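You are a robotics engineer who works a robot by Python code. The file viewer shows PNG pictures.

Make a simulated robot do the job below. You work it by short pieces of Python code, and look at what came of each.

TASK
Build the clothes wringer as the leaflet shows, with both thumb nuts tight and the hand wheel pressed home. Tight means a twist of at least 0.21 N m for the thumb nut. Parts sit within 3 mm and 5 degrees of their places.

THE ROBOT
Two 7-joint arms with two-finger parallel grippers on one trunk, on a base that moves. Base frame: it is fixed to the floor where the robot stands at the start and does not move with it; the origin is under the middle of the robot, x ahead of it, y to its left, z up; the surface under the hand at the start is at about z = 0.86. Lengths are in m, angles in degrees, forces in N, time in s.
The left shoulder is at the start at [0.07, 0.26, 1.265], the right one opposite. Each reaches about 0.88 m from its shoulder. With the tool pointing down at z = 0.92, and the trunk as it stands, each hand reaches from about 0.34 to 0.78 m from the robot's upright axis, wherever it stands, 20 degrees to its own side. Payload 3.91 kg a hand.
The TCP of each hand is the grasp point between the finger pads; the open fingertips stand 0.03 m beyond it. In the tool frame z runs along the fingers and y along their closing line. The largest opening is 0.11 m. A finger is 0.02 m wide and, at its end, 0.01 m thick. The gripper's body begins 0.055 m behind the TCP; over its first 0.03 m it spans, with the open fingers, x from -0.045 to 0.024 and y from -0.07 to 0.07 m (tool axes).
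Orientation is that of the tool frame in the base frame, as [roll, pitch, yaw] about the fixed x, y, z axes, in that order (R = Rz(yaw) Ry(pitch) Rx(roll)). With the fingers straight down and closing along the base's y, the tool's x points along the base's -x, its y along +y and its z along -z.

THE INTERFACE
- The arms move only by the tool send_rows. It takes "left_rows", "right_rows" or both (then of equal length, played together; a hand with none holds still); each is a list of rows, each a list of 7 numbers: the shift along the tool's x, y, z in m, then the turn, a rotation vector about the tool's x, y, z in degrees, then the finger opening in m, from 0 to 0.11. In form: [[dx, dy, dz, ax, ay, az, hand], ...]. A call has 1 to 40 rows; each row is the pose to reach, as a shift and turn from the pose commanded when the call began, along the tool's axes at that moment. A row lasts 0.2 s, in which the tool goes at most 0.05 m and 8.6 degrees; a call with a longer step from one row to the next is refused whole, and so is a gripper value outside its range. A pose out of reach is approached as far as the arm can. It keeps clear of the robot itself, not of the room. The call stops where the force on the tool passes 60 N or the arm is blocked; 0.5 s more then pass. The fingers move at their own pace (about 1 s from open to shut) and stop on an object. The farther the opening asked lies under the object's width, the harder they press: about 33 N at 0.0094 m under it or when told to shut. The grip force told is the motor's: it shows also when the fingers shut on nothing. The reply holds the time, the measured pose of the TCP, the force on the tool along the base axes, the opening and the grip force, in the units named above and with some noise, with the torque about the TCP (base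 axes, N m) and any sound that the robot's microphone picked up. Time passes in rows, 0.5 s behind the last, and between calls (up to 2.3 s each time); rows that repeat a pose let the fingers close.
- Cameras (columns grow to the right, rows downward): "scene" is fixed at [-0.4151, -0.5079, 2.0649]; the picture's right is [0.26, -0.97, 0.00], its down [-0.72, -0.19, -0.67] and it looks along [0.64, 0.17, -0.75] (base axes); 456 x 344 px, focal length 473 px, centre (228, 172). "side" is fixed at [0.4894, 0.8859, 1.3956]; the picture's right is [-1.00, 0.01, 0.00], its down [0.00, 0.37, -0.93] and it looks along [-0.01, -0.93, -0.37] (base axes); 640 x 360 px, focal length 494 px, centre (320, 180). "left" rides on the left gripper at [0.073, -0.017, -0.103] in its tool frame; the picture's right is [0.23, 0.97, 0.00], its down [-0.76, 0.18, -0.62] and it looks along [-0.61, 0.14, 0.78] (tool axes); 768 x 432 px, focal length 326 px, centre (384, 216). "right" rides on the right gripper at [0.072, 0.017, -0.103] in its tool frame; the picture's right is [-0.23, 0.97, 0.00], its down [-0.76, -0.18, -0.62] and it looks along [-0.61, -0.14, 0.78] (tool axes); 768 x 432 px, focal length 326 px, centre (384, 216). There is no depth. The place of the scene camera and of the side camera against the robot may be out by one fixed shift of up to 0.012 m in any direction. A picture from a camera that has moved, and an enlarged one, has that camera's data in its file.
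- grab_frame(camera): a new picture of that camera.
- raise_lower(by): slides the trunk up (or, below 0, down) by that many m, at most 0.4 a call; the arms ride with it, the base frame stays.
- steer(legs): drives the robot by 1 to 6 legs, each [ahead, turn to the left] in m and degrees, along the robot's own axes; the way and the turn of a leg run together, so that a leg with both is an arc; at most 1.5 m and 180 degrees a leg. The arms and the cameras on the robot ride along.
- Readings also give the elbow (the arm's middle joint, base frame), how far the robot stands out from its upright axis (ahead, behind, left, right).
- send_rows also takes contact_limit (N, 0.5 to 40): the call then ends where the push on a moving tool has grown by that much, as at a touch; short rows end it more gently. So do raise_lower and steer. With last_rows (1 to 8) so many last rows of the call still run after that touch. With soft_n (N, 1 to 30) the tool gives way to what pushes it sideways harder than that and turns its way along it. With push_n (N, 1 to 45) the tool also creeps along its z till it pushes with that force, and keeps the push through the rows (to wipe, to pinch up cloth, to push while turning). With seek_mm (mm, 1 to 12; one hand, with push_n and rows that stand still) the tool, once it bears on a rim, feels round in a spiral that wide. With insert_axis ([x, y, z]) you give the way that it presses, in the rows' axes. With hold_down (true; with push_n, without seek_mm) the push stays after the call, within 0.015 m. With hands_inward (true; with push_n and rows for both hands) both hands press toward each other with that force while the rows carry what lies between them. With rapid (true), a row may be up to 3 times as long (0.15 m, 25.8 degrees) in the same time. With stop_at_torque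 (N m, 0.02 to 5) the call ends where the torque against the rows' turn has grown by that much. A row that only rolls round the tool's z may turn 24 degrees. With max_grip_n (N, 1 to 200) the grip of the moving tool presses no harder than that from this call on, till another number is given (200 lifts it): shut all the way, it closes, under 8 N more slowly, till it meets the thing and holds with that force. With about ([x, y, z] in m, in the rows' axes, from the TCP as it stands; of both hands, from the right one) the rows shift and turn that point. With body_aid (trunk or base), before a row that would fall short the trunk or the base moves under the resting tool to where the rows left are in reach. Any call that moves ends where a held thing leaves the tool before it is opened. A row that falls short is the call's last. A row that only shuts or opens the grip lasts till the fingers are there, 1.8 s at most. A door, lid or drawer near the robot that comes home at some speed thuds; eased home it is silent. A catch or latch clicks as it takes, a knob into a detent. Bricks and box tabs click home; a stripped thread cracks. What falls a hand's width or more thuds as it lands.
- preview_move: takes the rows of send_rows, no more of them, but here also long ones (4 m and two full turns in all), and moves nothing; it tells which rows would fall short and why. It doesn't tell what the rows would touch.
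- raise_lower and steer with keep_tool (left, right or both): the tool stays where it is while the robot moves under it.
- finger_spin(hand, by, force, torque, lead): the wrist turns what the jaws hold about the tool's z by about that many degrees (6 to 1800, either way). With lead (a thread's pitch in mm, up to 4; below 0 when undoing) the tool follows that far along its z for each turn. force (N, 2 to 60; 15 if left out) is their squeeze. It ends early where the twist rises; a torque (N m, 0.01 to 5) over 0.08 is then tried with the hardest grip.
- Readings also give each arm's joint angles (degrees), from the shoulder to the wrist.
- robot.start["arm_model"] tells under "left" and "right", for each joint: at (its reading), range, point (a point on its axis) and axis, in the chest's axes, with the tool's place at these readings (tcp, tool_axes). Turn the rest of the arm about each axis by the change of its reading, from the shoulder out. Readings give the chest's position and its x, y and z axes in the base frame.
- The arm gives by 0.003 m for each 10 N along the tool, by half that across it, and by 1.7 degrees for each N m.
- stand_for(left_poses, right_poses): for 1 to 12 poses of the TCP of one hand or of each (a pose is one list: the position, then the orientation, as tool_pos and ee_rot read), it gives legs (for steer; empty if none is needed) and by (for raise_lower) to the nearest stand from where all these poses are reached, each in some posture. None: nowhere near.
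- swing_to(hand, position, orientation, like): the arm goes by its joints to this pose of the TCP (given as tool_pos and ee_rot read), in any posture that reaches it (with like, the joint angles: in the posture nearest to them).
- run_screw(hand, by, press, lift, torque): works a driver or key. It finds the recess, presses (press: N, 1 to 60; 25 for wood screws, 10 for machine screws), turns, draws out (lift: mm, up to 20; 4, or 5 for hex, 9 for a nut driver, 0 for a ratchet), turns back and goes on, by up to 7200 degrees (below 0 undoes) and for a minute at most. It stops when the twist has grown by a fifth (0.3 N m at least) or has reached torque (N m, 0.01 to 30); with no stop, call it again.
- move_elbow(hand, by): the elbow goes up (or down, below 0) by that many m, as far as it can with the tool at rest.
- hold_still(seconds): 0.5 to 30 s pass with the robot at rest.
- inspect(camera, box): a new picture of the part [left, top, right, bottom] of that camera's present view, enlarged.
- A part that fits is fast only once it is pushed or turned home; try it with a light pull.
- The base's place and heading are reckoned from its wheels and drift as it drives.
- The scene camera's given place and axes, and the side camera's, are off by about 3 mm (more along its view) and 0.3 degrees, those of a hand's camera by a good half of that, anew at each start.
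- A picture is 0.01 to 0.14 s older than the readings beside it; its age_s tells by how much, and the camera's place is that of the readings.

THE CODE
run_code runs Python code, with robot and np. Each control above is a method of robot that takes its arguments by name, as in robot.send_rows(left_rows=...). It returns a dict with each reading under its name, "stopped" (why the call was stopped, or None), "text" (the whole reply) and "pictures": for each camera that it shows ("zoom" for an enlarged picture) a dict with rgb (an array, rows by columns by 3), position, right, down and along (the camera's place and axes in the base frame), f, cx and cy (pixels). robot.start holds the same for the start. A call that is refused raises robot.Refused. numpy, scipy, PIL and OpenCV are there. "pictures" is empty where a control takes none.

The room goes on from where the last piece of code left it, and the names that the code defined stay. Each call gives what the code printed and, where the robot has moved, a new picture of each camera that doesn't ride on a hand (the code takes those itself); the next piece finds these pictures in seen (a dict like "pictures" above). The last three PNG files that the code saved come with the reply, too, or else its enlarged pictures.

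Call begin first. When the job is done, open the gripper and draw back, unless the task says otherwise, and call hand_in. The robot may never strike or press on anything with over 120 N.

Request:
begin()

```text
The code runs in /workdir/runs/start0.
time_s: 0.0
left_tool_pos: [0.3165, 0.0011, 1.1899]
left_ee_rot: [-180.0, 0.0, -180.0]
left_force: [-0.6, -0.2, -0.7]
left_ft_torque: [0.03, 0.01, 0.0]
left_opening: 0.11
left_gripper_force: 0.0
left_joint angles: [127.7, 1.6, -87.3, 124.3, -69.3, 32.4, -140.3]
left_elbow: [0.3685, 0.2389, 1.4985]
right_tool_pos: [0.4125, -0.3271, 1.1408]
right_ee_rot: [179.9, 0.0, 179.9]
right_force: [-2.1, 0.5, -0.1]
right_ft_torque: [-0.01, 0.02, 0.0]
right_opening: 0.1099
right_gripper_force: 0.0
right_joint angles: [126.3, 50.6, -108.9, 128.6, -83.6, 23.7, 165.6]
right_elbow: [0.2869, -0.5346, 1.4126]
trunk travel left (down, up): [-0.775, 0.165]
robot x, y, heading: [-0.0017, 0.0024, 0.1]
stands out: [0.46, 0.284, 0.323, 0.608]
chest position: [-0.0008, -0.0001, 1.2649]
chest axes: [[1.0, 0.0, -0.0001], [0.0, 1.0, 0.0002], [0.0001, -0.0002, 1.0]]
at 0 s; pictures: scene, side
```

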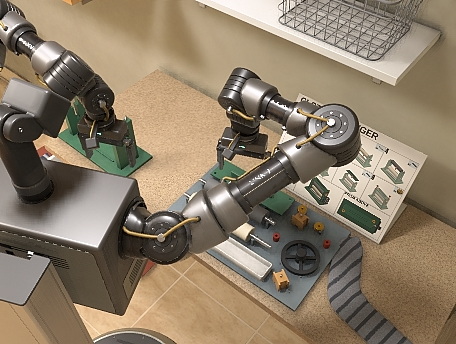

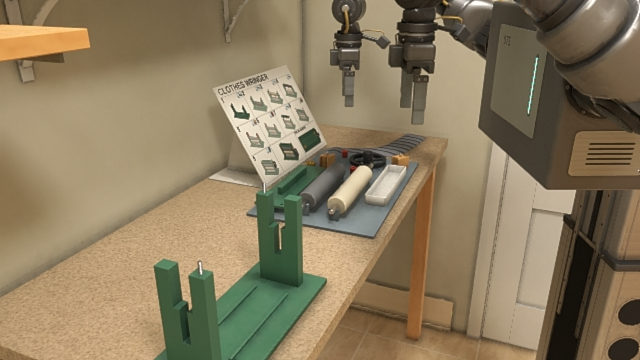

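```python
from PIL import Image
import numpy as np
print(robot.start.keys())
def save(p,name):
    Image.fromarray(np.asarray(p['rgb']).astype(np.uint8)).save(name)
r=robot.grab_frame(camera='right'); print(r.keys()); save(r['pictures']['right'],'r.png')
r=robot.grab_frame(camera='left'); save(r['pictures']['left'],'l.png')
r=robot.inspect(camera='side',box=[200,55,340,195]); save(r['pictures']['zoom'],'z.png')
print(robot.start['arm_model'])
```

```text
dict_keys(['stopped', 'text', 'time_s', 'left_tool_pos', 'left_ee_rot', 'left_force', 'left_ft_torque', 'left_opening', 'left_gripper_force', 'left_joint angles', 'left_elbow', 'right_tool_pos', 'right_ee_rot', 'right_force', 'right_ft_torque', 'right_opening', 'right_gripper_force', 'right_joint angles', 'right_elbow', 'trunk travel left (down, up)', 'robot x, y, heading', 'stands out', 'chest position', 'chest axes', 'pictures', 'arm_model'])
dict_keys(['stopped', 'text', 'taken', 'pictures'])
{'left': {'at': [127.7, 1.64, -87.31, 124.27, -69.26, 32.39, -140.31], 'range': [[-66.0, 170.0], [-23.0, 147.0], [-147.0, 147.0], [2.0, 144.0], [-84.0, 84.0], [-115.0, 115.0], [-172.0, 172.0]], 'point': [[0.0698, 0.188, 0.0001], [0.0698, 0.2604, 0.0], [0.1596, 0.2636, 0.0694], [0.3689, 0.2403, 0.2331], [0.2845, 0.0284, 0.1803], [0.3165, 0.0018, 0.1149], [0.3165, 0.0018, 0.0599]], 'axis': [[0.0, -1.0, 0.0002], [-0.6116, 0.0001, 0.7911], [-0.7908, -0.0288, -0.6114], [0.612, -0.0471, -0.7894], [-0.6501, 0.5385, -0.5361], [0.6379, 0.7701, 0.0], [-0.0004, 0.0003, 1.0]], 'slides': [False, False, False, False, False, False, False], 'tcp': [0.3166, 0.0018, -0.0751], 'tool_axes': [[-1.0, -0.001, -0.0004], [-0.001, 1.0, -0.0003], [0.0004, -0.0003, -1.0]]}, 'right': {'at': [126.33, 50.6, -108.94, 128.61, -83.65, 23.68, 165.65], 'range': [[-66.0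, 170.0], [-23.0, 147.0], [-147.0, 147.0], [2.0, 144.0], [-84.0, 84.0], [-115.0, 115.0], [-172.0, 172.0]], 'point': [[0.0698, -0.1876, 0.0001], [0.0698, -0.2599, 0.0001], [0.1279, -0.3476, 0.0428], [0.2875, -0.5337, 0.1478], [0.3826, -0.32, 0.1369], [0.4127, -0.3277, 0.0659], [0.4127, -0.3277, 0.0109]], 'axis': [[0.0, -1.0, 0.0002], [0.5926, -0.0001, -0.8055], [0.5113, -0.7726, 0.3763], [-0.3586, 0.2062, 0.9105], [0.8869, -0.229, 0.4012], [0.2498, 0.9683, 0.0006], [-0.0004, 0.0007, -1.0]], 'slides': [False, False, False, False, False, False, False], 'tcp': [0.4127, -0.3276, -0.1241], 'tool_axes': [[-1.0, 0.0019, 0.0004], [0.0019, 1.0, 0.0007], [-0.0004, 0.0007, -1.0]]}}
at 0 s; pictures: r.png, l.png, z.png
```

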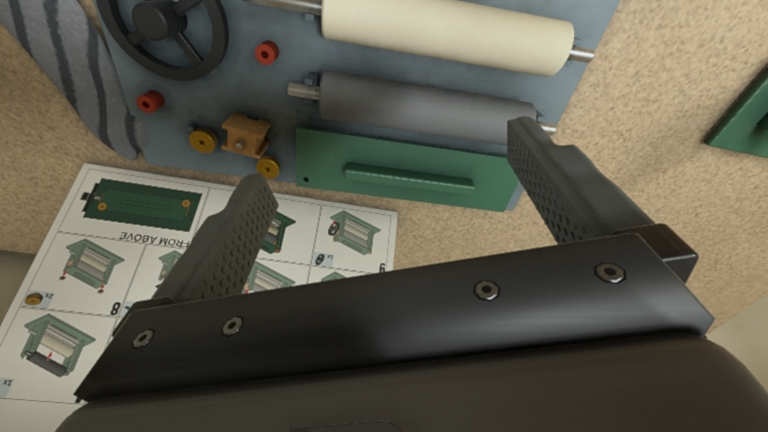

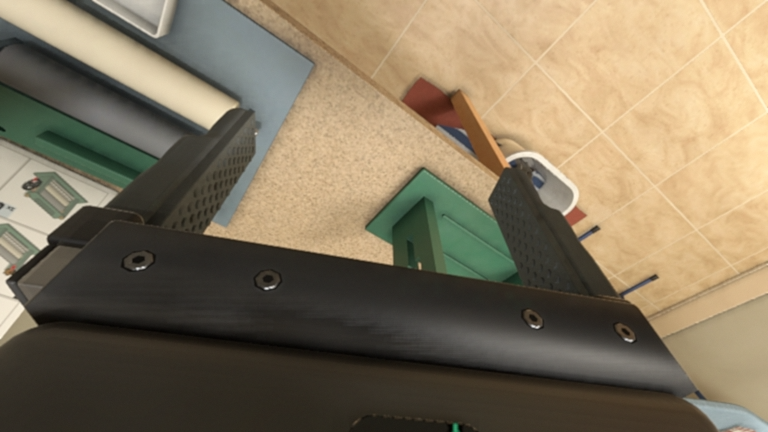

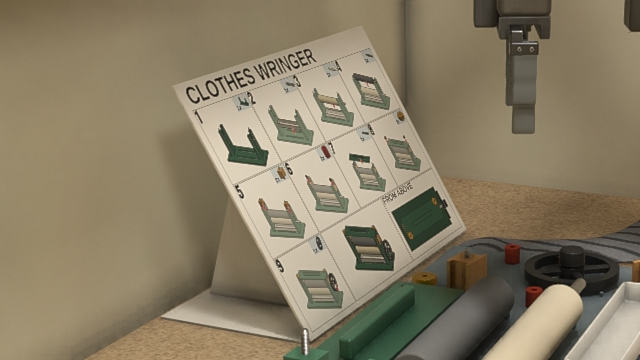

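```python
from scipy.spatial.transform import Rotation as Rot
import cv2, time
S={'last':robot.start}
def upd(r):
    if 'left_tool_pos' in r: S['last']=r
    return r
def pose(h):
    r=S['last']; return np.array(r[h+'_tool_pos'],float), Rot.from_euler('xyz',r[h+'_ee_rot'],degrees=True)
def ray(p,u,v):
    d=np.array(p['along'])+np.array(p['right'])*(u-p['cx'])/p['f']+np.array(p['down'])*(v-p['cy'])/p['f']
    return np.array(p['position'],float), d/np.linalg.norm(d)
def onz(p,u,v,z):
    o,d=ray(p,u,v); return o+d*(z-o[2])/d[2]
def proj(p,X):
    X=np.atleast_2d(X)-np.array(p['position'])
    z=X@np.array(p['along']); return np.stack([p['cx']+p['f']*(X@np.array(p['right']))/z, p['cy']+p['f']*(X@np.array(p['down']))/z],1)
def tri(obs):
    A=np.zeros((3,3));b=np.zeros(3);rs=[]
    for p,u,v in obs:
        o,d=ray(p,u,v);M=np.eye(3)-np.outer(d,d);A+=M;b+=M@o;rs.append((o,M))
    X=np.linalg.solve(A,b)
    return X,[round(float(np.linalg.norm(M@(X-o))),4) for o,M in rs]
P={}
def grab(cam,name=None):
    p=robot.grab_frame(camera=cam)['pictures'][cam]
    if name: P[name]=p; save(p,name+'.png')
    return p
def zoom(cam,box,name=None):
    p=robot.inspect(camera=cam,box=[int(b) for b in box])['pictures']['zoom']
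    if name: P[name]=p; save(p,name+'.png')
    return p
np.set_printoptions(precision=4,suppress=True)
sc=grab('scene');sd=grab('side');rr=grab('right');ll=grab('left')
P['sc0']=sc;P['sd0']=sd;P['r0']=rr;P['l0']=ll
print({k:v for k,v in rr.items() if k!='rgb'})
print('leaflet top right corner',tri([(sc,427,155),(sd,284,65)]))
print('leaflet top left corner',tri([(sc,299,94),(sd,212,87)]))
print('leaflet bottom right',tri([(sc,379,243),(sd,325,144),(rr,85,163)]))
print('leaflet bottom left',tri([(sd,269,187),(rr,397,212)]))
zoom('scene',[190,150,370,320],'z1')
zoom('scene',[290,110,440,250],'z2')
zoom('side',[130,170,340,360],'z3')
```

```text
{'position': array([ 0.3408, -0.3106,  1.2441]), 'right': array([0.2285, 0.9735, 0.0012]), 'down': array([ 0.7623, -0.1797,  0.6218]), 'along': array([ 0.6055, -0.1411, -0.7832]), 'f': 326.3, 'cx': 384.0, 'cy': 216.0, 'age_s': 0.033}
leaflet top right corner (array([ 0.596 , -0.8009,  1.1314]), [0.0027, 0.0027])
leaflet top left corner (array([ 0.763 , -0.4189,  1.1335]), [0.0029, 0.0029])
leaflet bottom right (array([ 0.4579, -0.7383,  0.8716]), [0.0012, 0.004, 0.0039])
leaflet bottom left (array([ 0.6203, -0.3567,  0.8763]), [0.0017, 0.0017])
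at 0 s; pictures: z1.png, z2.png, z3.png
```

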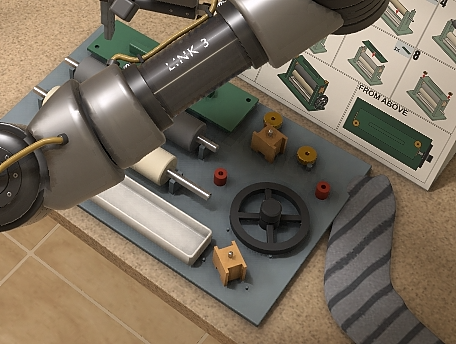

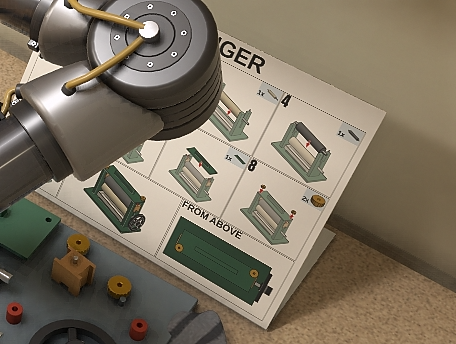

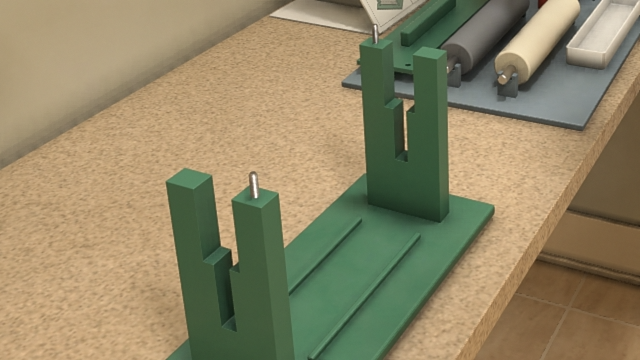

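```python
def Rdown(yaw,tilt=0,roll=0):
    # yaw=0: tool x -> -X, y -> +Y ; tilt>0: fingers swing toward tool -x (away from camera side)
    return Rot.from_euler('z',yaw,degrees=True)*Rot.from_matrix(np.diag([-1.,1,-1]))*Rot.from_euler('y',-tilt,degrees=True)*Rot.from_euler('x',roll,degrees=True)
CMD={h:pose(h) for h in('left','right')}
OP={'left':0.11,'right':0.11}
def mkrows(h,wps,step=0.03,astep=7,op=None,hold=0,base=None):
    p0,R0=base if base is not None else CMD[h]
    rows=[];pc,Rc=p0,R0
    o=OP[h] if op is None else op
    for p,R in wps:
        p=pc if p is None else np.array(p,float);R=Rc if R is None else R
        dr=(Rc.inv()*R).as_rotvec()
        n=max(1,int(np.ceil(np.linalg.norm(p-pc)/step-1e-6)),int(np.ceil(np.degrees(np.linalg.norm(dr))/astep-1e-6)))
        for i in range(1,n+1):
            pi=pc+(p-pc)*i/n;Ri=Rc*Rot.from_rotvec(dr*i/n)
            rows.append([float(x) for x in (*R0.inv().apply(pi-p0),*np.degrees((R0.inv()*Ri).as_rotvec()),o)])
        pc,Rc=p,R
    rows+= [rows[-1]]*hold
    return rows,(pc,Rc)
def brief(r,h):
    print(h,'t',r.get('time_s'),'stop',r['stopped'],'pos',r[h+'_tool_pos'],'rot',r[h+'_ee_rot'],'F',r[h+'_force'],'T',r[h+'_ft_torque'],'op',r[h+'_opening'],'gf',r[h+'_gripper_force'])
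def go(h,p=None,R=None,op=None,step=0.03,astep=7,hold=0,via=(),quiet=False,**kw):
    # absolute move, relative to the measured pose
    rows,end=mkrows(h,list(via)+[(p,R)],step,astep,op,hold)
    assert len(rows)<=40,len(rows)
    r=upd(robot.send_rows(**{h+'_rows':rows},**kw))
    if op is not None: OP[h]=op
    pm,Rm=pose(h)
    if r['stopped'] is None and np.linalg.norm(pm-end[0])<0.004 and not any(k in kw for k in('push_n','soft_n')): CMD[h]=end
    else: CMD[h]=(pm,Rm)
    if not quiet: brief(r,h)
    return r
def prev(h,wps):
    rows,_=mkrows(h,wps,step=0.1,astep=20)
    r=robot.preview_move(**{h+'_rows':rows});print(r['text']);return r
for (u,v) in [(248,214),(374,237),(418,163)]: print('mat',onz(sd,u,v,0.865))
for (u,v) in [(326,279),]: print('frame',onz(sd,u,v,0.87))
print(onz(sc,153,156,0.87),onz(sc,128,177,0.87),onz(sc,57,136,0.87))
print('edge',onz(sc,195,255,0.86),onz(sc,310,343,0.86),onz(sc,40,143,0.86))
print('back',onz(sc,159,69,0.86),onz(sc,456,228,0.86))
prev('right',[([0.40,-0.50,1.17],Rdown(-23,35))])
```

```text
mat [ 0.6579 -0.2098  0.865 ]
mat [ 0.3615 -0.0901  0.865 ]
mat [ 0.1707 -0.5725  0.865 ]
frame [0.472  0.0844 0.87  ]
[0.6193 0.0429 0.87  ] [0.506  0.0886 0.87  ] [0.6226 0.4165 0.87  ]
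edge [ 0.281 -0.219  0.86 ] [ 0.1072 -0.5863  0.86  ] [0.5824 0.4656 0.86  ]
back [1.1135 0.2081 0.86  ] [ 0.5835 -0.9684  0.86  ]
right hand would fall short: row 3 (row 3: joint 1, 3, 5 at its end (1 is at the shoulder); short by 0.013 m and 3.0 degrees; another posture of the arm reaches the last pose; with body_aid the robot looks for a place from which the rows are in reach)
at 0 s; pictures: scene, side
```

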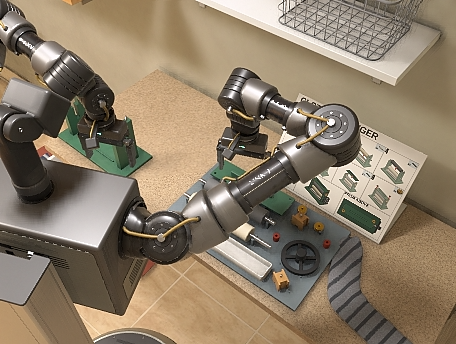

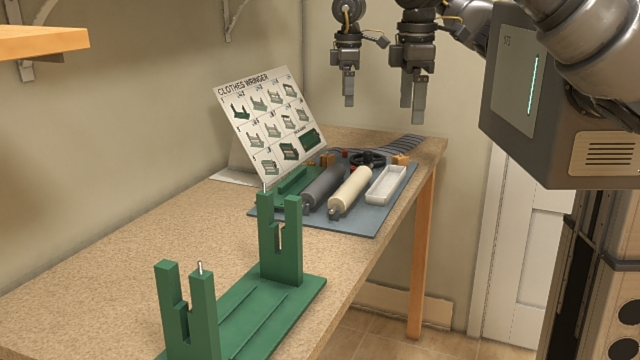

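```python
for p,R in [([0.42,-0.52,1.15],Rdown(-15,30)),([0.43,-0.52,1.12],Rdown(-23,35)),([0.45,-0.52,1.15],Rdown(-23,30)),([0.42,-0.55,1.10],Rdown(-23,45))]:
    print(p);prev('right',[(p,R)])
```

```text
[0.42, -0.52, 1.15]
every row is in reach
[0.43, -0.52, 1.12]
every row is in reach
[0.45, -0.52, 1.15]
every row is in reach
[0.42, -0.55, 1.1]
every row is in reach
at 0 s; pictures: scene, side
```

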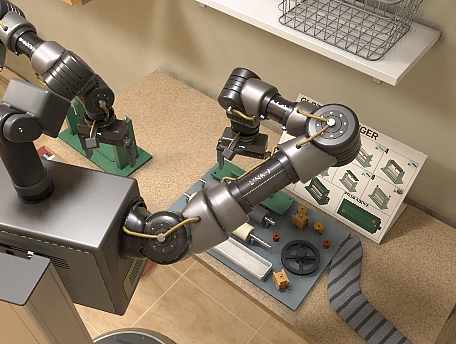

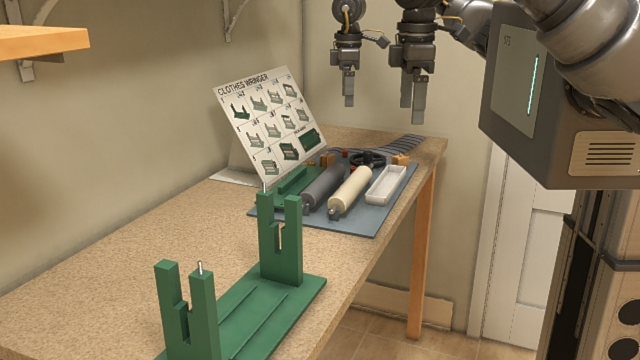

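```python
r=go('right',[0.42,-0.52,1.13],Rdown(-18,45))
print(r['right_joint angles'],r['right_elbow'])
p=grab('right');P['a']=p
Image.fromarray(p['rgb'][::-1,::-1]).save('a.png')
```

```text
right t 2.0 stop None pos [0.4213, -0.5152, 1.1315] rot [-179.9, 43.8, 162.5] F [-0.3, -0.1, -0.5] T [0.0, 0.05, -0.01] op 0.1099 gf 0.0
[157.1, 88.6, -137.1, 139.5, -84.5, -24.4, 154.6] [0.1017, -0.6365, 1.2847]
at 2 s; pictures: scene, side, a.png
```

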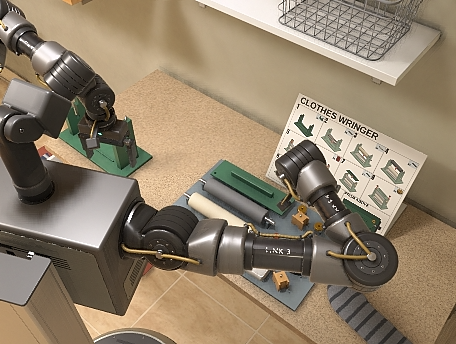

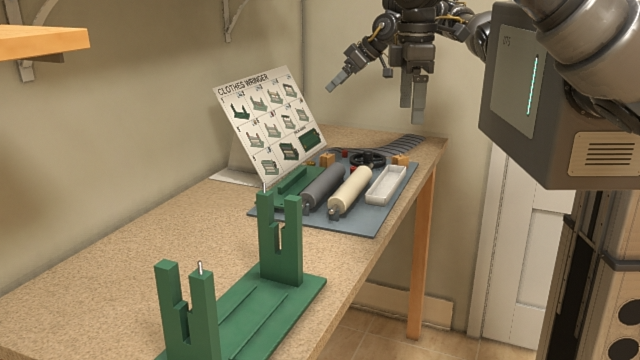

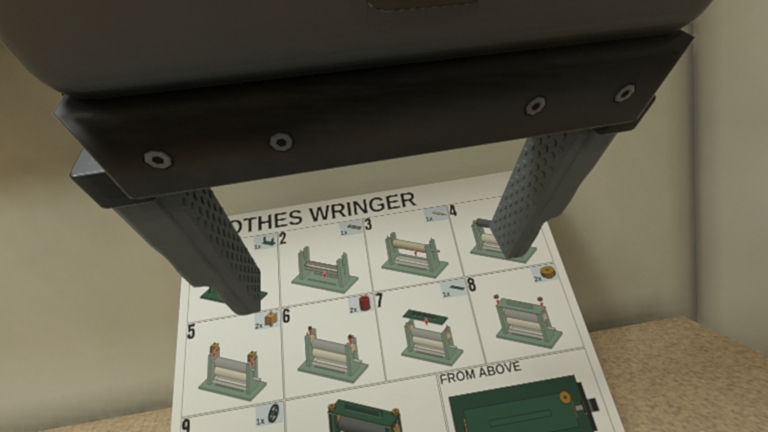

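```python
def zflip(cam,box,name):
    # box given in flipped picture
    l,t,r_,b=box
    p=robot.inspect(camera=cam,box=[768-r_,432-b,768-l,432-t])['pictures']['zoom'];P[name]=p
    Image.fromarray(p['rgb'][::-1,::-1]).save(name+'.png');return p
zflip('right',[270,200,460,305],'z1')
zflip('right',[180,290,385,410],'z2')
zflip('right',[375,258,585,378],'z3')
```

```text
at 2 s; pictures: z1.png, z2.png, z3.png
```

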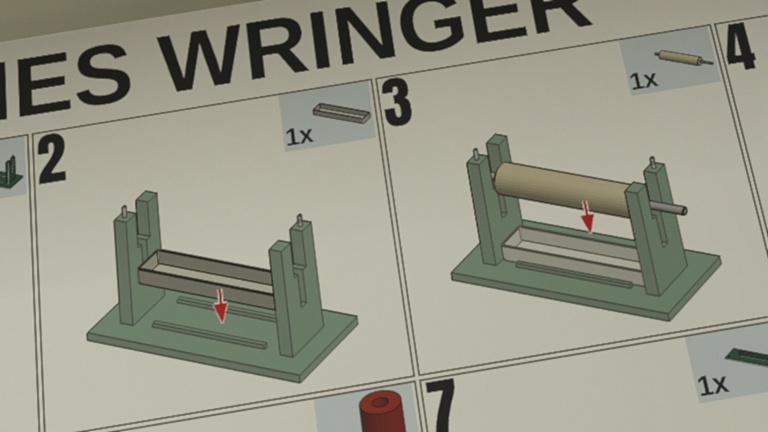

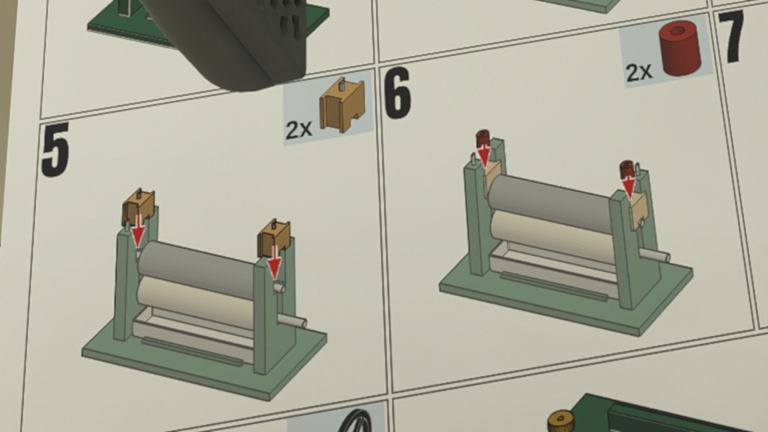

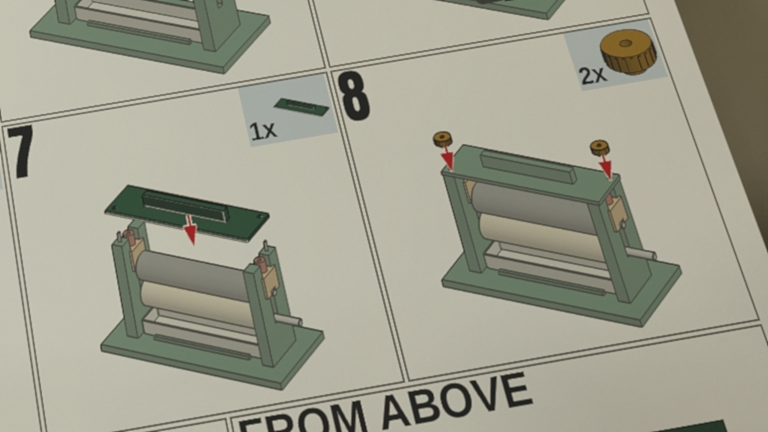

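```python
zoom('scene',[375,150,420,190],'z3')
r=go('right',[0.43,-0.52,1.08],Rdown(-18,25))
print(r['right_joint angles'],r['right_elbow'])
p=grab('right');P['a']=p
Image.fromarray(p['rgb'][::-1,::-1]).save('a.png')
```

```text
right t 3.2 stop None pos [0.4298, -0.5191, 1.0797] rot [-179.8, 25.0, 161.9] F [0.1, 0.4, 0.0] T [-0.03, 0.04, 0.0] op 0.1099 gf 0.0
[140.5, 80.4, -133.6, 125.5, -78.6, -12.0, 149.9] [0.1418, -0.632, 1.3179]
at 3 s; pictures: scene, side, z3.png, a.png
```

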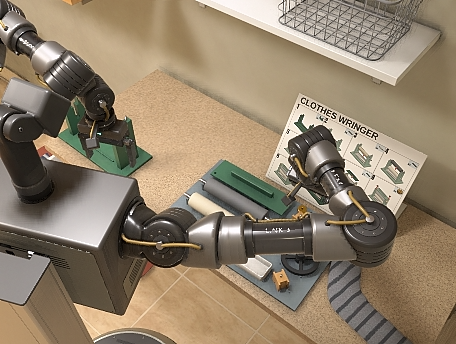

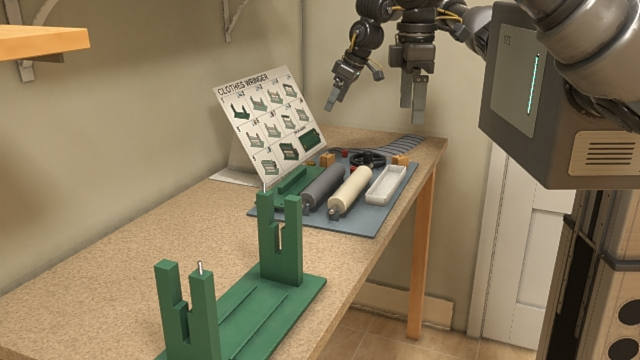

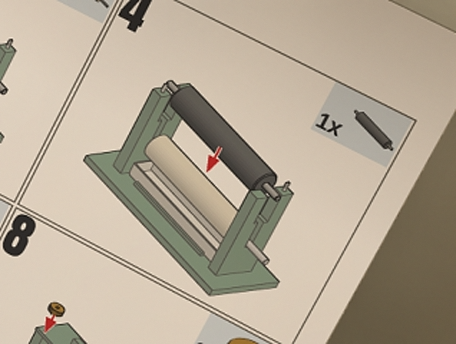

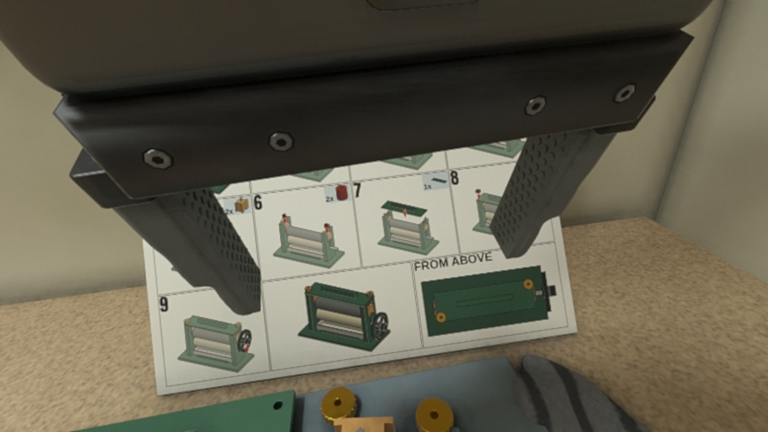

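```python
zflip('right',[150,300,290,385],'z1')
zflip('right',[275,272,420,357],'z2')
zflip('right',[405,248,580,350],'z3')
```

```text
at 3 s; pictures: z1.png, z2.png, z3.png
```

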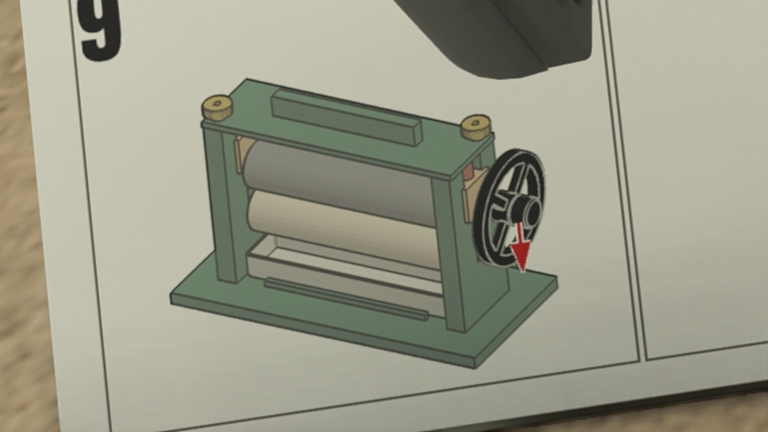

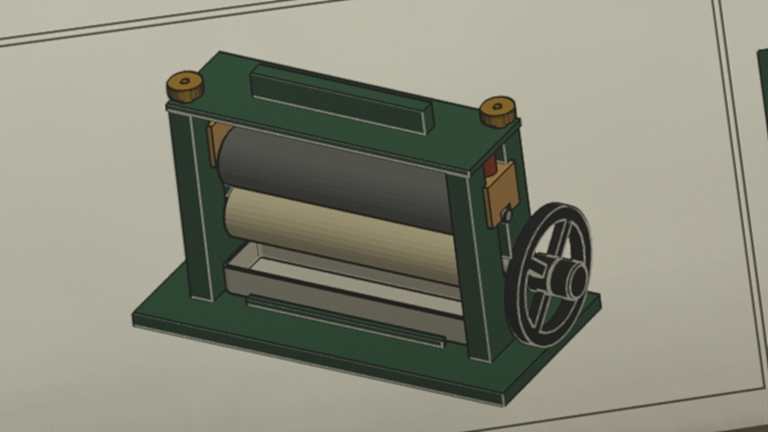

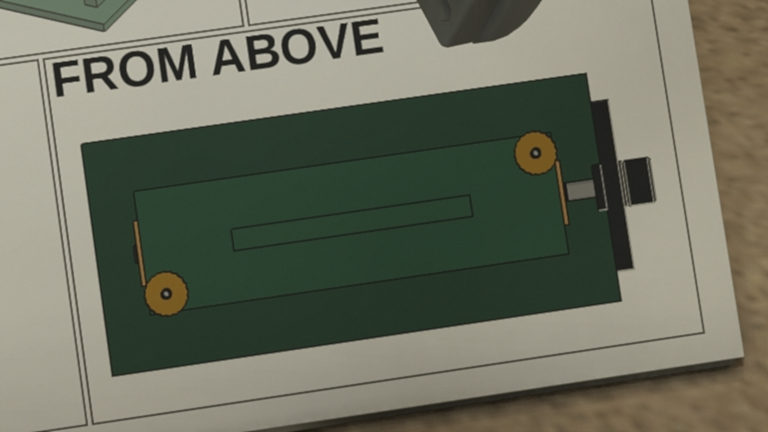

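```python
def gflip(cam,name):
    p=grab(cam);P[name]=p
    save(p,name+'.png');return p
prev('right',[([0.33,-0.50,1.05],Rdown(-22,0))])
r=go('right',[0.33,-0.50,1.05],Rdown(-22,0))
print(r['right_joint angles'],r['right_elbow'])
gflip('right','m1')
```

```text
right hand would fall short: row 2 (row 2: joint 3, 5 at its end (1 is at the shoulder); short by 0.028 m and 6.0 degrees; another posture of the arm reaches the last pose; with body_aid the robot looks for a place from which the rows are in reach)
right t 4.2 stop None pos [0.3582, -0.504, 1.056] rot [-179.8, 6.3, 158.9] F [-0.5, 0.4, -0.1] T [0.0, -0.03, 0.01] op 0.1099 gf 0.0
[148.1, 78.9, -144.3, 128.0, -84.3, 3.6, 155.9] [0.1407, -0.6258, 1.3274]
at 4 s; pictures: scene, side, m1.png
```

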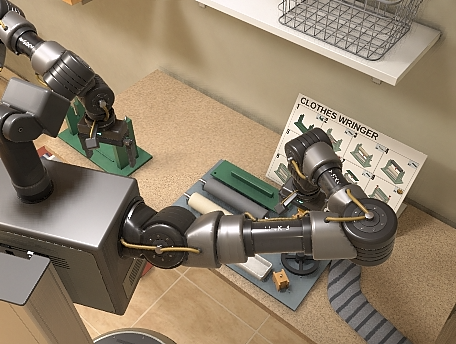

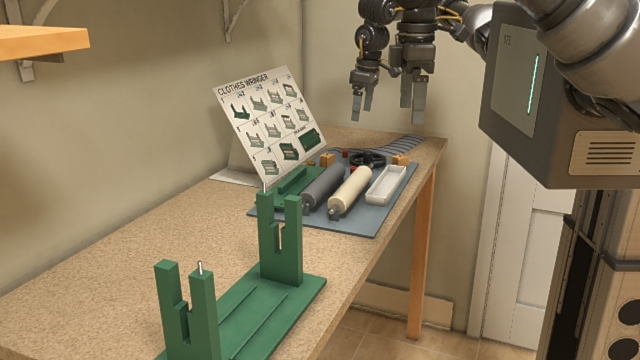

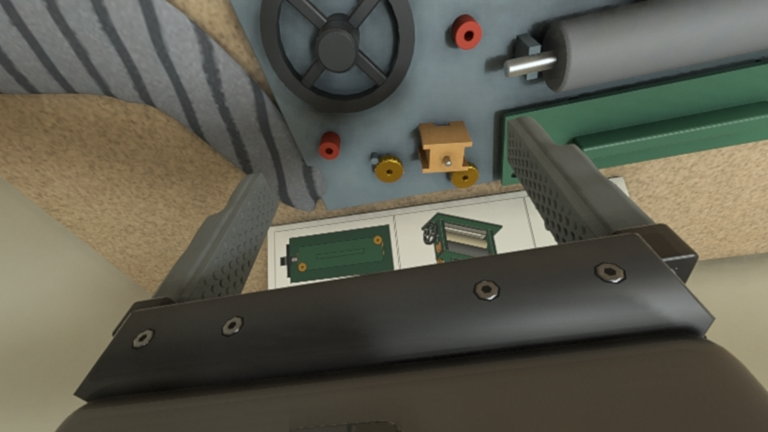

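```python
from scipy.optimize import least_squares
AM=robot.start['arm_model']
def rodr(a,t):
    K=np.array([[0,-a[2],a[1]],[a[2],0,-a[0]],[-a[1],a[0],0]]);return np.eye(3)+np.sin(t)*K+(1-np.cos(t))*K@K
MD={h:dict(at=np.array(AM[h]['at']),rg=np.array(AM[h]['range']),pt=np.array(AM[h]['point']),ax=np.array([np.array(a)/np.linalg.norm(a) for a in AM[h]['axis']]),tcp=np.array(AM[h]['tcp']),Rt=np.array(AM[h]['tool_axes']).T) for h in AM}
def fk(h,q,full=False):
    m=MD[h];R=np.eye(3);t=np.zeros(3);pts=[];axs=[]
    for i in range(7):
        pts.append(R@m['pt'][i]+t);axs.append(R@m['ax'][i])
        Ri=rodr(m['ax'][i],np.radians(q[i]-m['at'][i]));ti=m['pt'][i]-Ri@m['pt'][i]
        t=R@ti+t;R=R@Ri
    p=R@m['tcp']+t;Rt=R@m['Rt']
    return (p,Rt,np.array(pts),np.array(axs)) if full else (p,Rt)
def chest(r=None):
    r=r or S['last'];return np.array(r['chest position']),np.array(r['chest axes']).T
c,Rc=chest()
p,Rt=fk('right',S['last']['right_joint angles']);print(Rc@p+c,Rot.from_matrix(Rc@Rt).as_euler('xyz',degrees=True),pose('right')[0])
for h in('left','right'):
    p,Rt,pts,axs=fk(h,np.zeros(7),True);print(h,p,Rt,pts,axs,sep='\n')
```

```text
[ 0.3582 -0.5045  1.0561] [-179.8249    6.3282  158.864 ] [ 0.3582 -0.504   1.056 ]
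left
[ 0.0699  0.2603 -0.8779]
[[-1.     -0.0001  0.0002]
 [-0.0001  1.     -0.0002]
 [-0.0002 -0.0002 -1.    ]]
[[ 0.0698  0.188   0.0001]
 [ 0.0697  0.2604  0.0001]
 [ 0.0697  0.2603 -0.1134]
 [ 0.1007  0.2603 -0.3783]
 [ 0.0699  0.2603 -0.6104]
 [ 0.0698  0.2603 -0.6879]
 [ 0.0699  0.2603 -0.7429]]
[[ 0.     -1.      0.0002]
 [ 1.     -0.0001  0.0001]
 [-0.0002  0.0001  1.    ]
 [ 0.     -1.      0.0002]
 [ 1.      0.0001  0.0002]
 [ 0.0001 -1.      0.0002]
 [-0.0002  0.0002  1.    ]]
right
[ 0.0699 -0.26   -0.8779]
[[-1.      0.      0.0004]
 [ 0.      1.     -0.0002]
 [-0.0004 -0.0002 -1.    ]]
[[ 0.0698 -0.1876  0.0001]
 [ 0.0698 -0.2599  0.0001]
 [ 0.0698 -0.2599 -0.1134]
 [ 0.1008 -0.2599 -0.3783]
 [ 0.0698 -0.26   -0.6104]
 [ 0.0698 -0.26   -0.6879]
 [ 0.0698 -0.26   -0.7429]]
[[ 0.     -1.      0.0002]
 [-1.      0.0001 -0.0002]
 [ 0.0002 -0.0001 -1.    ]
 [-0.0001 -1.      0.0002]
 [-1.      0.0001 -0.0003]
 [-0.0001 -1.      0.0002]
 [ 0.0004 -0.0002 -1.    ]]
at 4 s; pictures: none, as the robot has not moved
```

```python
def ik(h,p,R,q0,w=0.002,iters=60,qref=None):
    # p,R in chest frame ; damped LS with limits
    m=MD[h];q=np.array(q0,float);lo,hi=m['rg'][:,0],m['rg'][:,1]
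    for it in range(iters):
        pp,Rt,pts,axs=fk(h,q,True)
        e=np.r_[p-pp,0.3*Rot.from_matrix(R@Rt.T).as_rotvec()]
        if np.linalg.norm(e)<2e-5: break
        J=np.vstack([np.cross(axs,pp-pts).T,0.3*axs.T])
        free=np.ones(7,bool)
        for k in range(3):
            Jf=J*free
            dq=np.degrees(Jf.T@np.linalg.solve(Jf@Jf.T+1e-4*np.eye(6),e))
            bad=((q<=lo+1e-6)&(dq<0))|((q>=hi-1e-6)&(dq>0))
            if not (bad&free).any():break
            free&=~bad
        s=np.abs(dq).max()
        if s>15:dq*=15/s
        q=np.clip(q+dq,lo,hi)
    return q,np.linalg.norm(e)
rng=np.random.default_rng(0)
def margin(h,q):
    rg=MD[h]['rg'];return np.minimum(q-rg[:,0],rg[:,1]-q)
def iks(h,p,R,n=30,cpos=None,head=None):
    c,Rc=chest()
    if cpos is not None: c=np.array(cpos);Rc=Rot.from_euler('z',head,degrees=True).as_matrix()
    pc=Rc.T@(np.array(p)-c);Rm=Rc.T@R.as_matrix();out=[]
    rg=MD[h]['rg']
    for i in range(n):
        q,e=ik(h,pc,Rm,rng.uniform(rg[:,0],rg[:,1]),iters=40)
        if e<5e-4:
            el=Rc@fk(h,q,True)[2][3]+c
            out.append((margin(h,q).min(),q,el))
    out.sort(key=lambda x:-x[0]);return out
print('near stud',tri([(sd,200,262),(sc,77,97)]))
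print(onz(sd,264,183,1.07),onz(sd,200,262,1.07))
prev('left',[([0.46,0.22,1.22],Rdown(-24,0))])
t=time.time();o=iks('left',[0.46,0.22,1.22],Rdown(-24,0));print(time.time()-t)
for x in o[:8]:print(np.round(x[0]),np.round(x[1]),x[2])
```

```text
near stud (array([0.6504, 0.3064, 1.0468]), [0.0046, 0.0046])
[0.5807 0.0905 1.07  ] [0.6353 0.3503 1.07  ]
left hand would fall short: row 2, 3 (row 2: joint 3, 7 at its end (1 is at the shoulder); short by 0.028 m and 3.0 degrees; another posture of the arm reaches the last pose; with body_aid the robot looks for a place from which the rows are in reach)
1.5738792419433594
12.0 [ 148.   23. -135.  115.  -53.   40.  150.] [0.2776 0.387  1.5566]
4.0 [ 133.   31. -109.  113.  -80.   35.  145.] [0.3265 0.4276 1.4892]
at 4 s; pictures: scene, side
```

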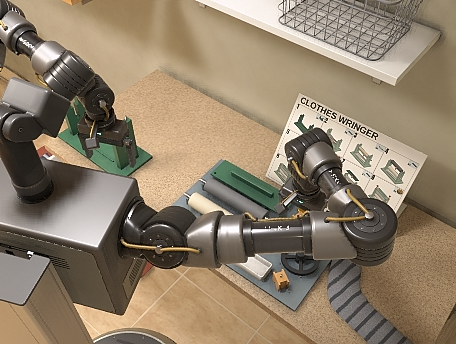

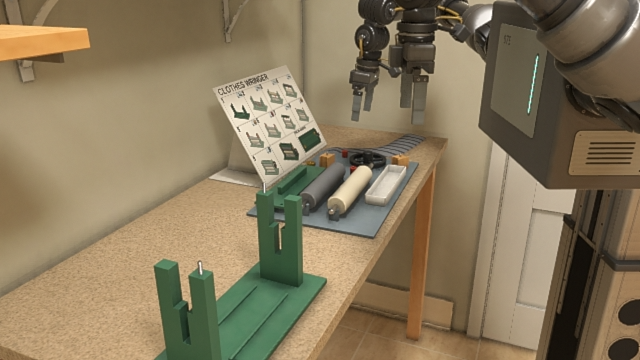

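```python
m1=P['m1'];r0=P['r0']
rough={}
rough['hub']=tri([(m1,337,51),(r0,152,20),(sc,299,254)])
rough['sprA']=tri([(m1,469,35),(r0,266,53),(sc,277,236)])
rough['sprB']=tri([(m1,329,151),(r0,148,102),(sc,327,242)])
rough['nutA']=tri([(m1,465,178),(r0,267,168),(sc,304,210)])
rough['nutB']=tri([(m1,389,172),(r0,201,142),(sc,319,226)])
rough['blkA']=tri([(m1,448,163),(r0,239,146),(sc,301,214)])
rough['blkB']=tri([(sd,401,154),(sc,281,275)])
for k,v in rough.items():print(k,v)
print('stud R',onz(sd,264,183,1.047))
for nm,(u,v) in dict(tray1=(376,200),tray2=(396,168)).items():print(nm,onz(sd,u,v,0.89))
nn=np.array([np.cos(np.radians(-24)),np.sin(np.radians(-24)),0]);uu=np.array([-nn[1],nn[0],0])
o,d=ray(sc,441,33);X=o+d*(0.93-o@nn)/(d@nn);print('shelf back',X)
X2=onz(sc,394,80,X[2]);print('shelf front',X2,X2@nn,X2@uu)
for uv in[(0,27),(88,28),(88,48)]:
    o,d=ray(sd,*uv);X=o+d*(0.93-o@nn)/(d@nn);print(X,X@uu)
```

```text
hub (array([ 0.3352, -0.519 ,  0.9103]), [0.004, 0.0014, 0.005])
sprA (array([ 0.3871, -0.4417,  0.8916]), [0.0011, 0.0012, 0.0012])
sprB (array([ 0.4026, -0.5874,  0.8938]), [0.002, 0.0025, 0.0017])
nutA (array([ 0.5117, -0.5024,  0.8835]), [0.0016, 0.0012, 0.0015])
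nutB (array([ 0.4567, -0.5577,  0.8913]), [0.0013, 0.0006, 0.0008])
blkA (array([ 0.46  , -0.4987,  0.9228]), [0.0033, 0.0006, 0.0031])
blkB (array([ 0.243 , -0.4786,  0.9272]), [0.0, 0.0])
stud R [0.5872 0.0343 1.047 ]
tray1 [ 0.3417 -0.2355  0.89  ]
tray2 [ 0.258  -0.4617  0.89  ]
shelf back [ 0.6886 -0.7398  1.4408]
shelf front [ 0.4711 -0.6372  1.4408] 0.6895763068987434 -0.39049938606755186
[1.023  0.0112 1.3234] 0.42634422217215207
[ 0.9488 -0.1555  1.3076] 0.24387761707189298
[ 0.9522 -0.1478  1.2694] 0.25227064140837696
at 4 s; pictures: none, as the robot has not moved
```

```python
def Rv(ax,t):
    a=np.array(ax,float);K=np.array([[0,-a[2],a[1]],[a[2],0,-a[0]],[-a[1],a[0],0]])
    t=np.asarray(t)[:,None,None];return np.eye(3)+np.sin(t)*K+(1-np.cos(t))*(K@K)
def wrap(a):return (a+np.pi)%(2*np.pi)-np.pi
def aik(h,pc,Rm,q5s=np.arange(-84,84.1,2.0)):
    sg=1 if h=='left' else -1
    Sh=np.array([0.0698,0.26*sg,0]);E=np.array([0.031,0,-0.3783]);W5=np.array([0,0,-0.6104]);W6=np.array([0,0,-0.6879]);T=np.array([0,0,-0.8779]);R0=np.diag([-1.,1,-1])
    Rr=Rm@R0.T
    b=Rr.T@(Sh-pc)+T-W6;D=np.linalg.norm(b)
    q5=np.radians(q5s);R5=Rv([sg,0,0],q5)
    w=np.einsum('nij,j->ni',R5,W6-W5)+W5-E   # W6 rel. elbow
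    # |E+R4 w|^2=D^2 ; R4 about -y
    A=E[0]*w[:,0]+E[2]*w[:,2];B=-E[0]*w[:,2]+E[2]*w[:,0]
    C=(D*D-E@E-(w*w).sum(1))/2;N=np.hypot(A,B);ok=np.abs(C)<=N
    out=[]
    for s4 in(1,-1):
        q4=wrap(np.arctan2(B,A)+s4*np.arccos(np.clip(C/N,-1,1)));R4=Rv([0,-1,0],q4)
        v=E+np.einsum('nij,nj->ni',R4,w);R45=R4@R5
        a=-np.einsum('nji,nj->ni',R45,v)
        cx2=D*D-a[:,1]**2-b[2]**2
        for s6 in(1,-1):
            cx=s6*np.sqrt(np.maximum(cx2,0))
            q6=wrap(np.arctan2(a[:,2],a[:,0])-np.arctan2(b[2],cx))
            q7=wrap((np.arctan2(a[:,1],cx)-np.arctan2(b[1],b[0]))*sg)
            Rw=R45@Rv([0,-1,0],q6)@Rv([0,0,sg],q7)
            Rs=Rr@np.transpose(Rw,(0,2,1))
            e=Rot.from_matrix(Rs).as_euler('YXZ')
            for alt in(0,1):
                e2=e if alt==0 else np.c_[e[:,0]+np.pi,np.pi-e[:,1],e[:,2]+np.pi]
                q=np.degrees(np.c_[wrap(-e2[:,0]),wrap(sg*e2[:,1]),wrap(sg*e2[:,2]),q4,q5,q6,q7])
                rg=MD[h]['rg'];mg=np.minimum(q-rg[:,0],rg[:,1]-q).min(1)
                k=ok&(cx2>=0)&(mg>=0)
                if k.any():out.append(np.c_[mg[k],q[k],(Rs@E)[k]+Sh])
    if not out:return np.zeros((0,11))
    o=np.vstack(out);return o[np.argsort(-o[:,0])]
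def sols(h,p,R,cpos=None,head=None):
    c,Rc=chest()
    if cpos is not None: c=np.array(cpos);Rc=Rot.from_euler('z',head,degrees=True).as_matrix()
    o=aik(h,Rc.T@(np.array(p)-c),Rc.T@R.as_matrix())
    o[:,8:]=o[:,8:]@Rc.T+c;return o
o=sols('right',*pose('right'));print(np.round(o[:5],2));print(fk('right',o[0,1:8])[0]+chest()[0])
o=sols('left',[0.46,0.22,1.22],Rdown(-24,0));print(np.round(o[:3],2));print(fk('left',o[0,1:8])[0]+chest()[0])
keys={'nutA':(0.512,-0.502,0.895),'sprB':(0.403,-0.587,0.895),'hub':(0.335,-0.519,0.91),'blkB':(0.243,-0.479,0.92),'tray':(0.30,-0.35,0.89),'trayUp':(0.30,-0.35,1.1),'bar':(0.53,-0.36,0.9),
'studL':(0.65,0.306,1.05),'studLup':(0.67,0.29,1.12),'studR':(0.587,0.034,1.05),'ctr':(0.62,0.17,0.9),'ctrUp':(0.62,0.17,1.15)}
t=time.time()
for cp,hd in [((0.09,0.21,1.265),0),((0.06,0.15,1.265),0),((0.06,0.15,1.35),0),((0.08,0.15,1.3),-15),((0.09,0.21,1.3),-24)]:
    print(cp,hd)
    for k,p in keys.items():
        print('  ',k,[ (int(o[0,0]) if len(o) else None) for o in [sols('right',p,Rdown(y),cp,hd) for y in(-24,66,156,-114)]])
print(time.time()-t)
```

```text
[[ 15.51 -17.02 111.29   9.2  128.35 -68.     4.59 156.49   0.14  -0.61
    1.39]
 [ 15.44 -16.5  112.61   7.23 128.39 -66.     4.69 156.56   0.14  -0.61
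    1.4 ]
 [ 15.36 -16.12 113.94   5.39 128.42 -64.     4.79 156.64   0.14  -0.61
    1.41]
 [ 15.28 -15.85 115.27   3.67 128.45 -62.     4.89 156.72   0.14  -0.6
    1.41]
 [ 15.2  -15.69 116.6    2.04 128.48 -60.     4.98 156.8    0.15  -0.6
    1.42]]
[ 0.3582 -0.5042  1.0564]
[[  20.05  143.57   26.23 -126.95  114.55  -62.     38.76  148.31    0.29
     0.4     1.54]
 [  20.    142.5    26.87 -125.04  114.4   -64.     38.4   147.94    0.3
     0.41    1.53]
 [  18.18  144.6    25.58 -128.82  114.69  -60.     39.11  148.68    0.29
     0.4     1.54]]
[0.4602 0.2203 1.2203]
(0.09, 0.21, 1.265) 0
   nutA [22, 23, 23, 23]
   sprB [22, 22, 22, 22]
   hub [42, 42, 42, 30]
   blkB [35, 35, 35, 34]
   tray [20, 20, 20, 20]
   trayUp [10, 10, 10, 10]
   bar [20, 25, 25, 25]
   studL [0, 0, 0, 0]
   studLup [None, None, None, None]
   studR [14, 23, 23, 23]
   ctr [14, 22, 22, 22]
   ctrUp [18, 23, 23, 23]
(0.06, 0.15, 1.265) 0
   nutA [22, 24, 24, 24]
   sprB [20, 25, 25, 25]
   hub [41, 41, 41, 32]
   blkB [28, 28, 28, 28]
   tray [13, 13, 13, 13]
   trayUp [3, 3, 3, 3]
   bar [22, 25, 25, 25]
   studL [None, None, None, None]
   studLup [None, None, None, None]
   studR [15, 24, 24, 24]
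   ctr [9, 13, 13, 13]
   ctrUp [11, 13, 13, 13]
(0.06, 0.15, 1.35) 0
   nutA [30, 30, 30, 22]
   sprB [34, 34, 34, 20]
   hub [34, 34, 34, 23]
   blkB [36, 36, 36, 29]
   tray [24, 24, 24, 24]
   trayUp [3, 3, 3, 3]
   bar [28, 28, 28, 28]
   studL [None, None, None, None]
   studLup [None, None, None, None]
   studR [14, 24, 24, 24]
   ctr [8, 10, 10, 10]
   ctrUp [12, 14, 14, 14]
(0.08, 0.15, 1.3) -15
   nutA [24, 24, 24, 22]
   sprB [24, 24, 24, 22]
   hub [23, 25, 25, 25]
   blkB [21, 25, 25, 25]
   tray [22, 22, 22, 22]
   trayUp [7, 7, 7, 7]
   bar [24, 24, 24, 24]
   studL [None, None, None, None]
   studLup [None, None, None, None]
   studR [11, 16, 16, 16]
   ctr [None, None, None, None]
   ctrUp [None, None, None, None]
(0.09, 0.21, 1.3) -24
   nutA [27, 27, 26, 27]
   sprB [27, 27, 27, 27]
   hub [24, 24, 24, 24]
   blkB [22, 25, 25, 25]
   tray [24, 24, 24, 24]
   trayUp [20, 20, 20, 20]
   bar [24, 24, 24, 24]
   studL [None, None, None, None]
   studLup [None, None, None, None]
   studR [6, 13, 13, 13]
   ctr [None, None, None, None]
   ctrUp [None, None, None, None]
1.3909621238708496
at 4 s; pictures: none, as the robot has not moved
```

```python
def NU(n,u,z=0):return nn*n+uu*u+np.array([0,0,z])
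res=[]
t=time.time()
for n_ in(0.0,0.05):
  for u_ in(0.1,0.15,0.2,0.25,0.3):
    for hd in(-5,10,25,40):
      for z in(1.265,1.33,1.40):
        cp=NU(n_,u_,z);ms=[]
        for k,p in keys.items():
            o=sols('right',p,Rdown(66),cp,hd);ms.append(o[0,0] if len(o) else -1)
            if ms[-1]<0:break
        res.append((min(ms),n_,u_,hd,z,np.round(ms).astype(int)))
res.sort(key=lambda x:-x[0])
print(list(keys))
for x in res[:15]:print(x)
print(time.time()-t)
```

```text
['nutA', 'sprB', 'hub', 'blkB', 'tray', 'trayUp', 'bar', 'studL', 'studLup', 'studR', 'ctr', 'ctrUp']
(np.float64(16.66271658439362), 0.0, 0.3, 10, 1.33, array([36, 24, 49, 46, 36, 22, 30, 25, 24, 17, 25, 24]))
(np.float64(16.57090237860558), 0.0, 0.25, 10, 1.4, array([39, 30, 56, 52, 39, 17, 40, 19, 21, 22, 28, 24]))
(np.float64(14.297101692122993), 0.0, 0.3, 10, 1.265, array([22, 26, 41, 38, 31, 22, 42, 25, 24, 14, 24, 23]))
(np.float64(13.225503355910377), 0.0, 0.25, 10, 1.33, array([34, 43, 46, 42, 29, 13, 30, 20, 21, 21, 26, 24]))
(np.float64(12.901151904611538), 0.0, 0.25, 10, 1.265, array([24, 50, 38, 38, 23, 13, 34, 20, 21, 20, 24, 24]))
(np.float64(12.850734928092322), 0.05, 0.3, 10, 1.4, array([47, 22, 22, 15, 42, 20, 46, 23, 26, 13, 26, 20]))
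(np.float64(12.0), 0.0, 0.15, 40, 1.4, array([43, 30, 38, 34, 38, 12, 52, 24, 21, 14, 30, 18]))
(np.float64(10.607190663069446), 0.05, 0.25, 10, 1.4, array([48, 47, 54, 43, 34, 11, 44, 18, 20, 18, 26, 26]))
(np.float64(10.02547456219861), 0.0, 0.2, 25, 1.33, array([50, 38, 39, 30, 27, 10, 47, 23, 22, 14, 26, 21]))
(np.float64(9.64763678042408), 0.0, 0.2, 25, 1.265, array([41, 37, 38, 24, 20, 10, 39, 22, 20, 11, 24, 20]))
(np.float64(8.912238008885566), 0.0, 0.2, 10, 1.4, array([42, 46, 54, 49, 32,  9, 38, 11, 13, 23, 27, 24]))
(np.float64(8.737449467118978), 0.05, 0.2, 25, 1.4, array([19, 43, 41, 38, 33,  9, 46, 24, 24, 11, 28, 23]))
(np.float64(8.5281608747608), 0.0, 0.25, 25, 1.33, array([53, 29, 29, 26, 35, 20, 45, 24, 22,  9, 25, 20]))
(np.float64(8.389528330864579), 0.0, 0.2, 25, 1.4, array([57, 37, 41, 42,  8, 13, 55, 24, 22, 19, 28, 22]))
(np.float64(8.180268135604015), 0.0, 0.3, -5, 1.265, array([20, 25, 36, 40, 30, 21, 25,  8,  8, 23, 25, 26]))
5.512197256088257
at 4 s; pictures: none, as the robot has not moved
```

```python
l0=P['l0']
for nm,(u,v,z) in dict(basket=(575,195,0.25),basket2=(540,155,0.25),rack1=(598,230,0),rack2=(655,278,0),leg=(457,92,0),red=(420,80,0),red2=(585,212,0),skirt=(768,250,0),skirt2=(650,315,0)).items():
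    X=onz(l0,u,v,z);print(nm,X,round(X@nn,2),round(X@uu,2))
prev('left',[([0.30,0.10,1.19],Rdown(70,15))])
print(S['last']['left_joint angles'])
```

```text
basket [0.782 0.872 0.25 ] 0.36 1.11
basket2 [0.6564 0.6504 0.25  ] 0.34 0.86
rack1 [1.0819 1.3318 0.    ] 0.45 1.66
rack2 [1.3379 1.8991 0.    ] 0.45 2.28
leg [0.5818 0.3551 0.    ] 0.39 0.56
red [0.5717 0.202  0.    ] 0.44 0.42
red2 [0.9916 1.1938 0.    ] 0.42 1.49
skirt [0.997  2.3361 0.    ] -0.04 2.54
skirt2 [1.6634 2.1381 0.    ] 0.65 2.63
every row is in reach
[127.7, 1.6, -87.5, 124.3, -69.1, 32.2, -140.3]
at 4 s; pictures: scene, side
```

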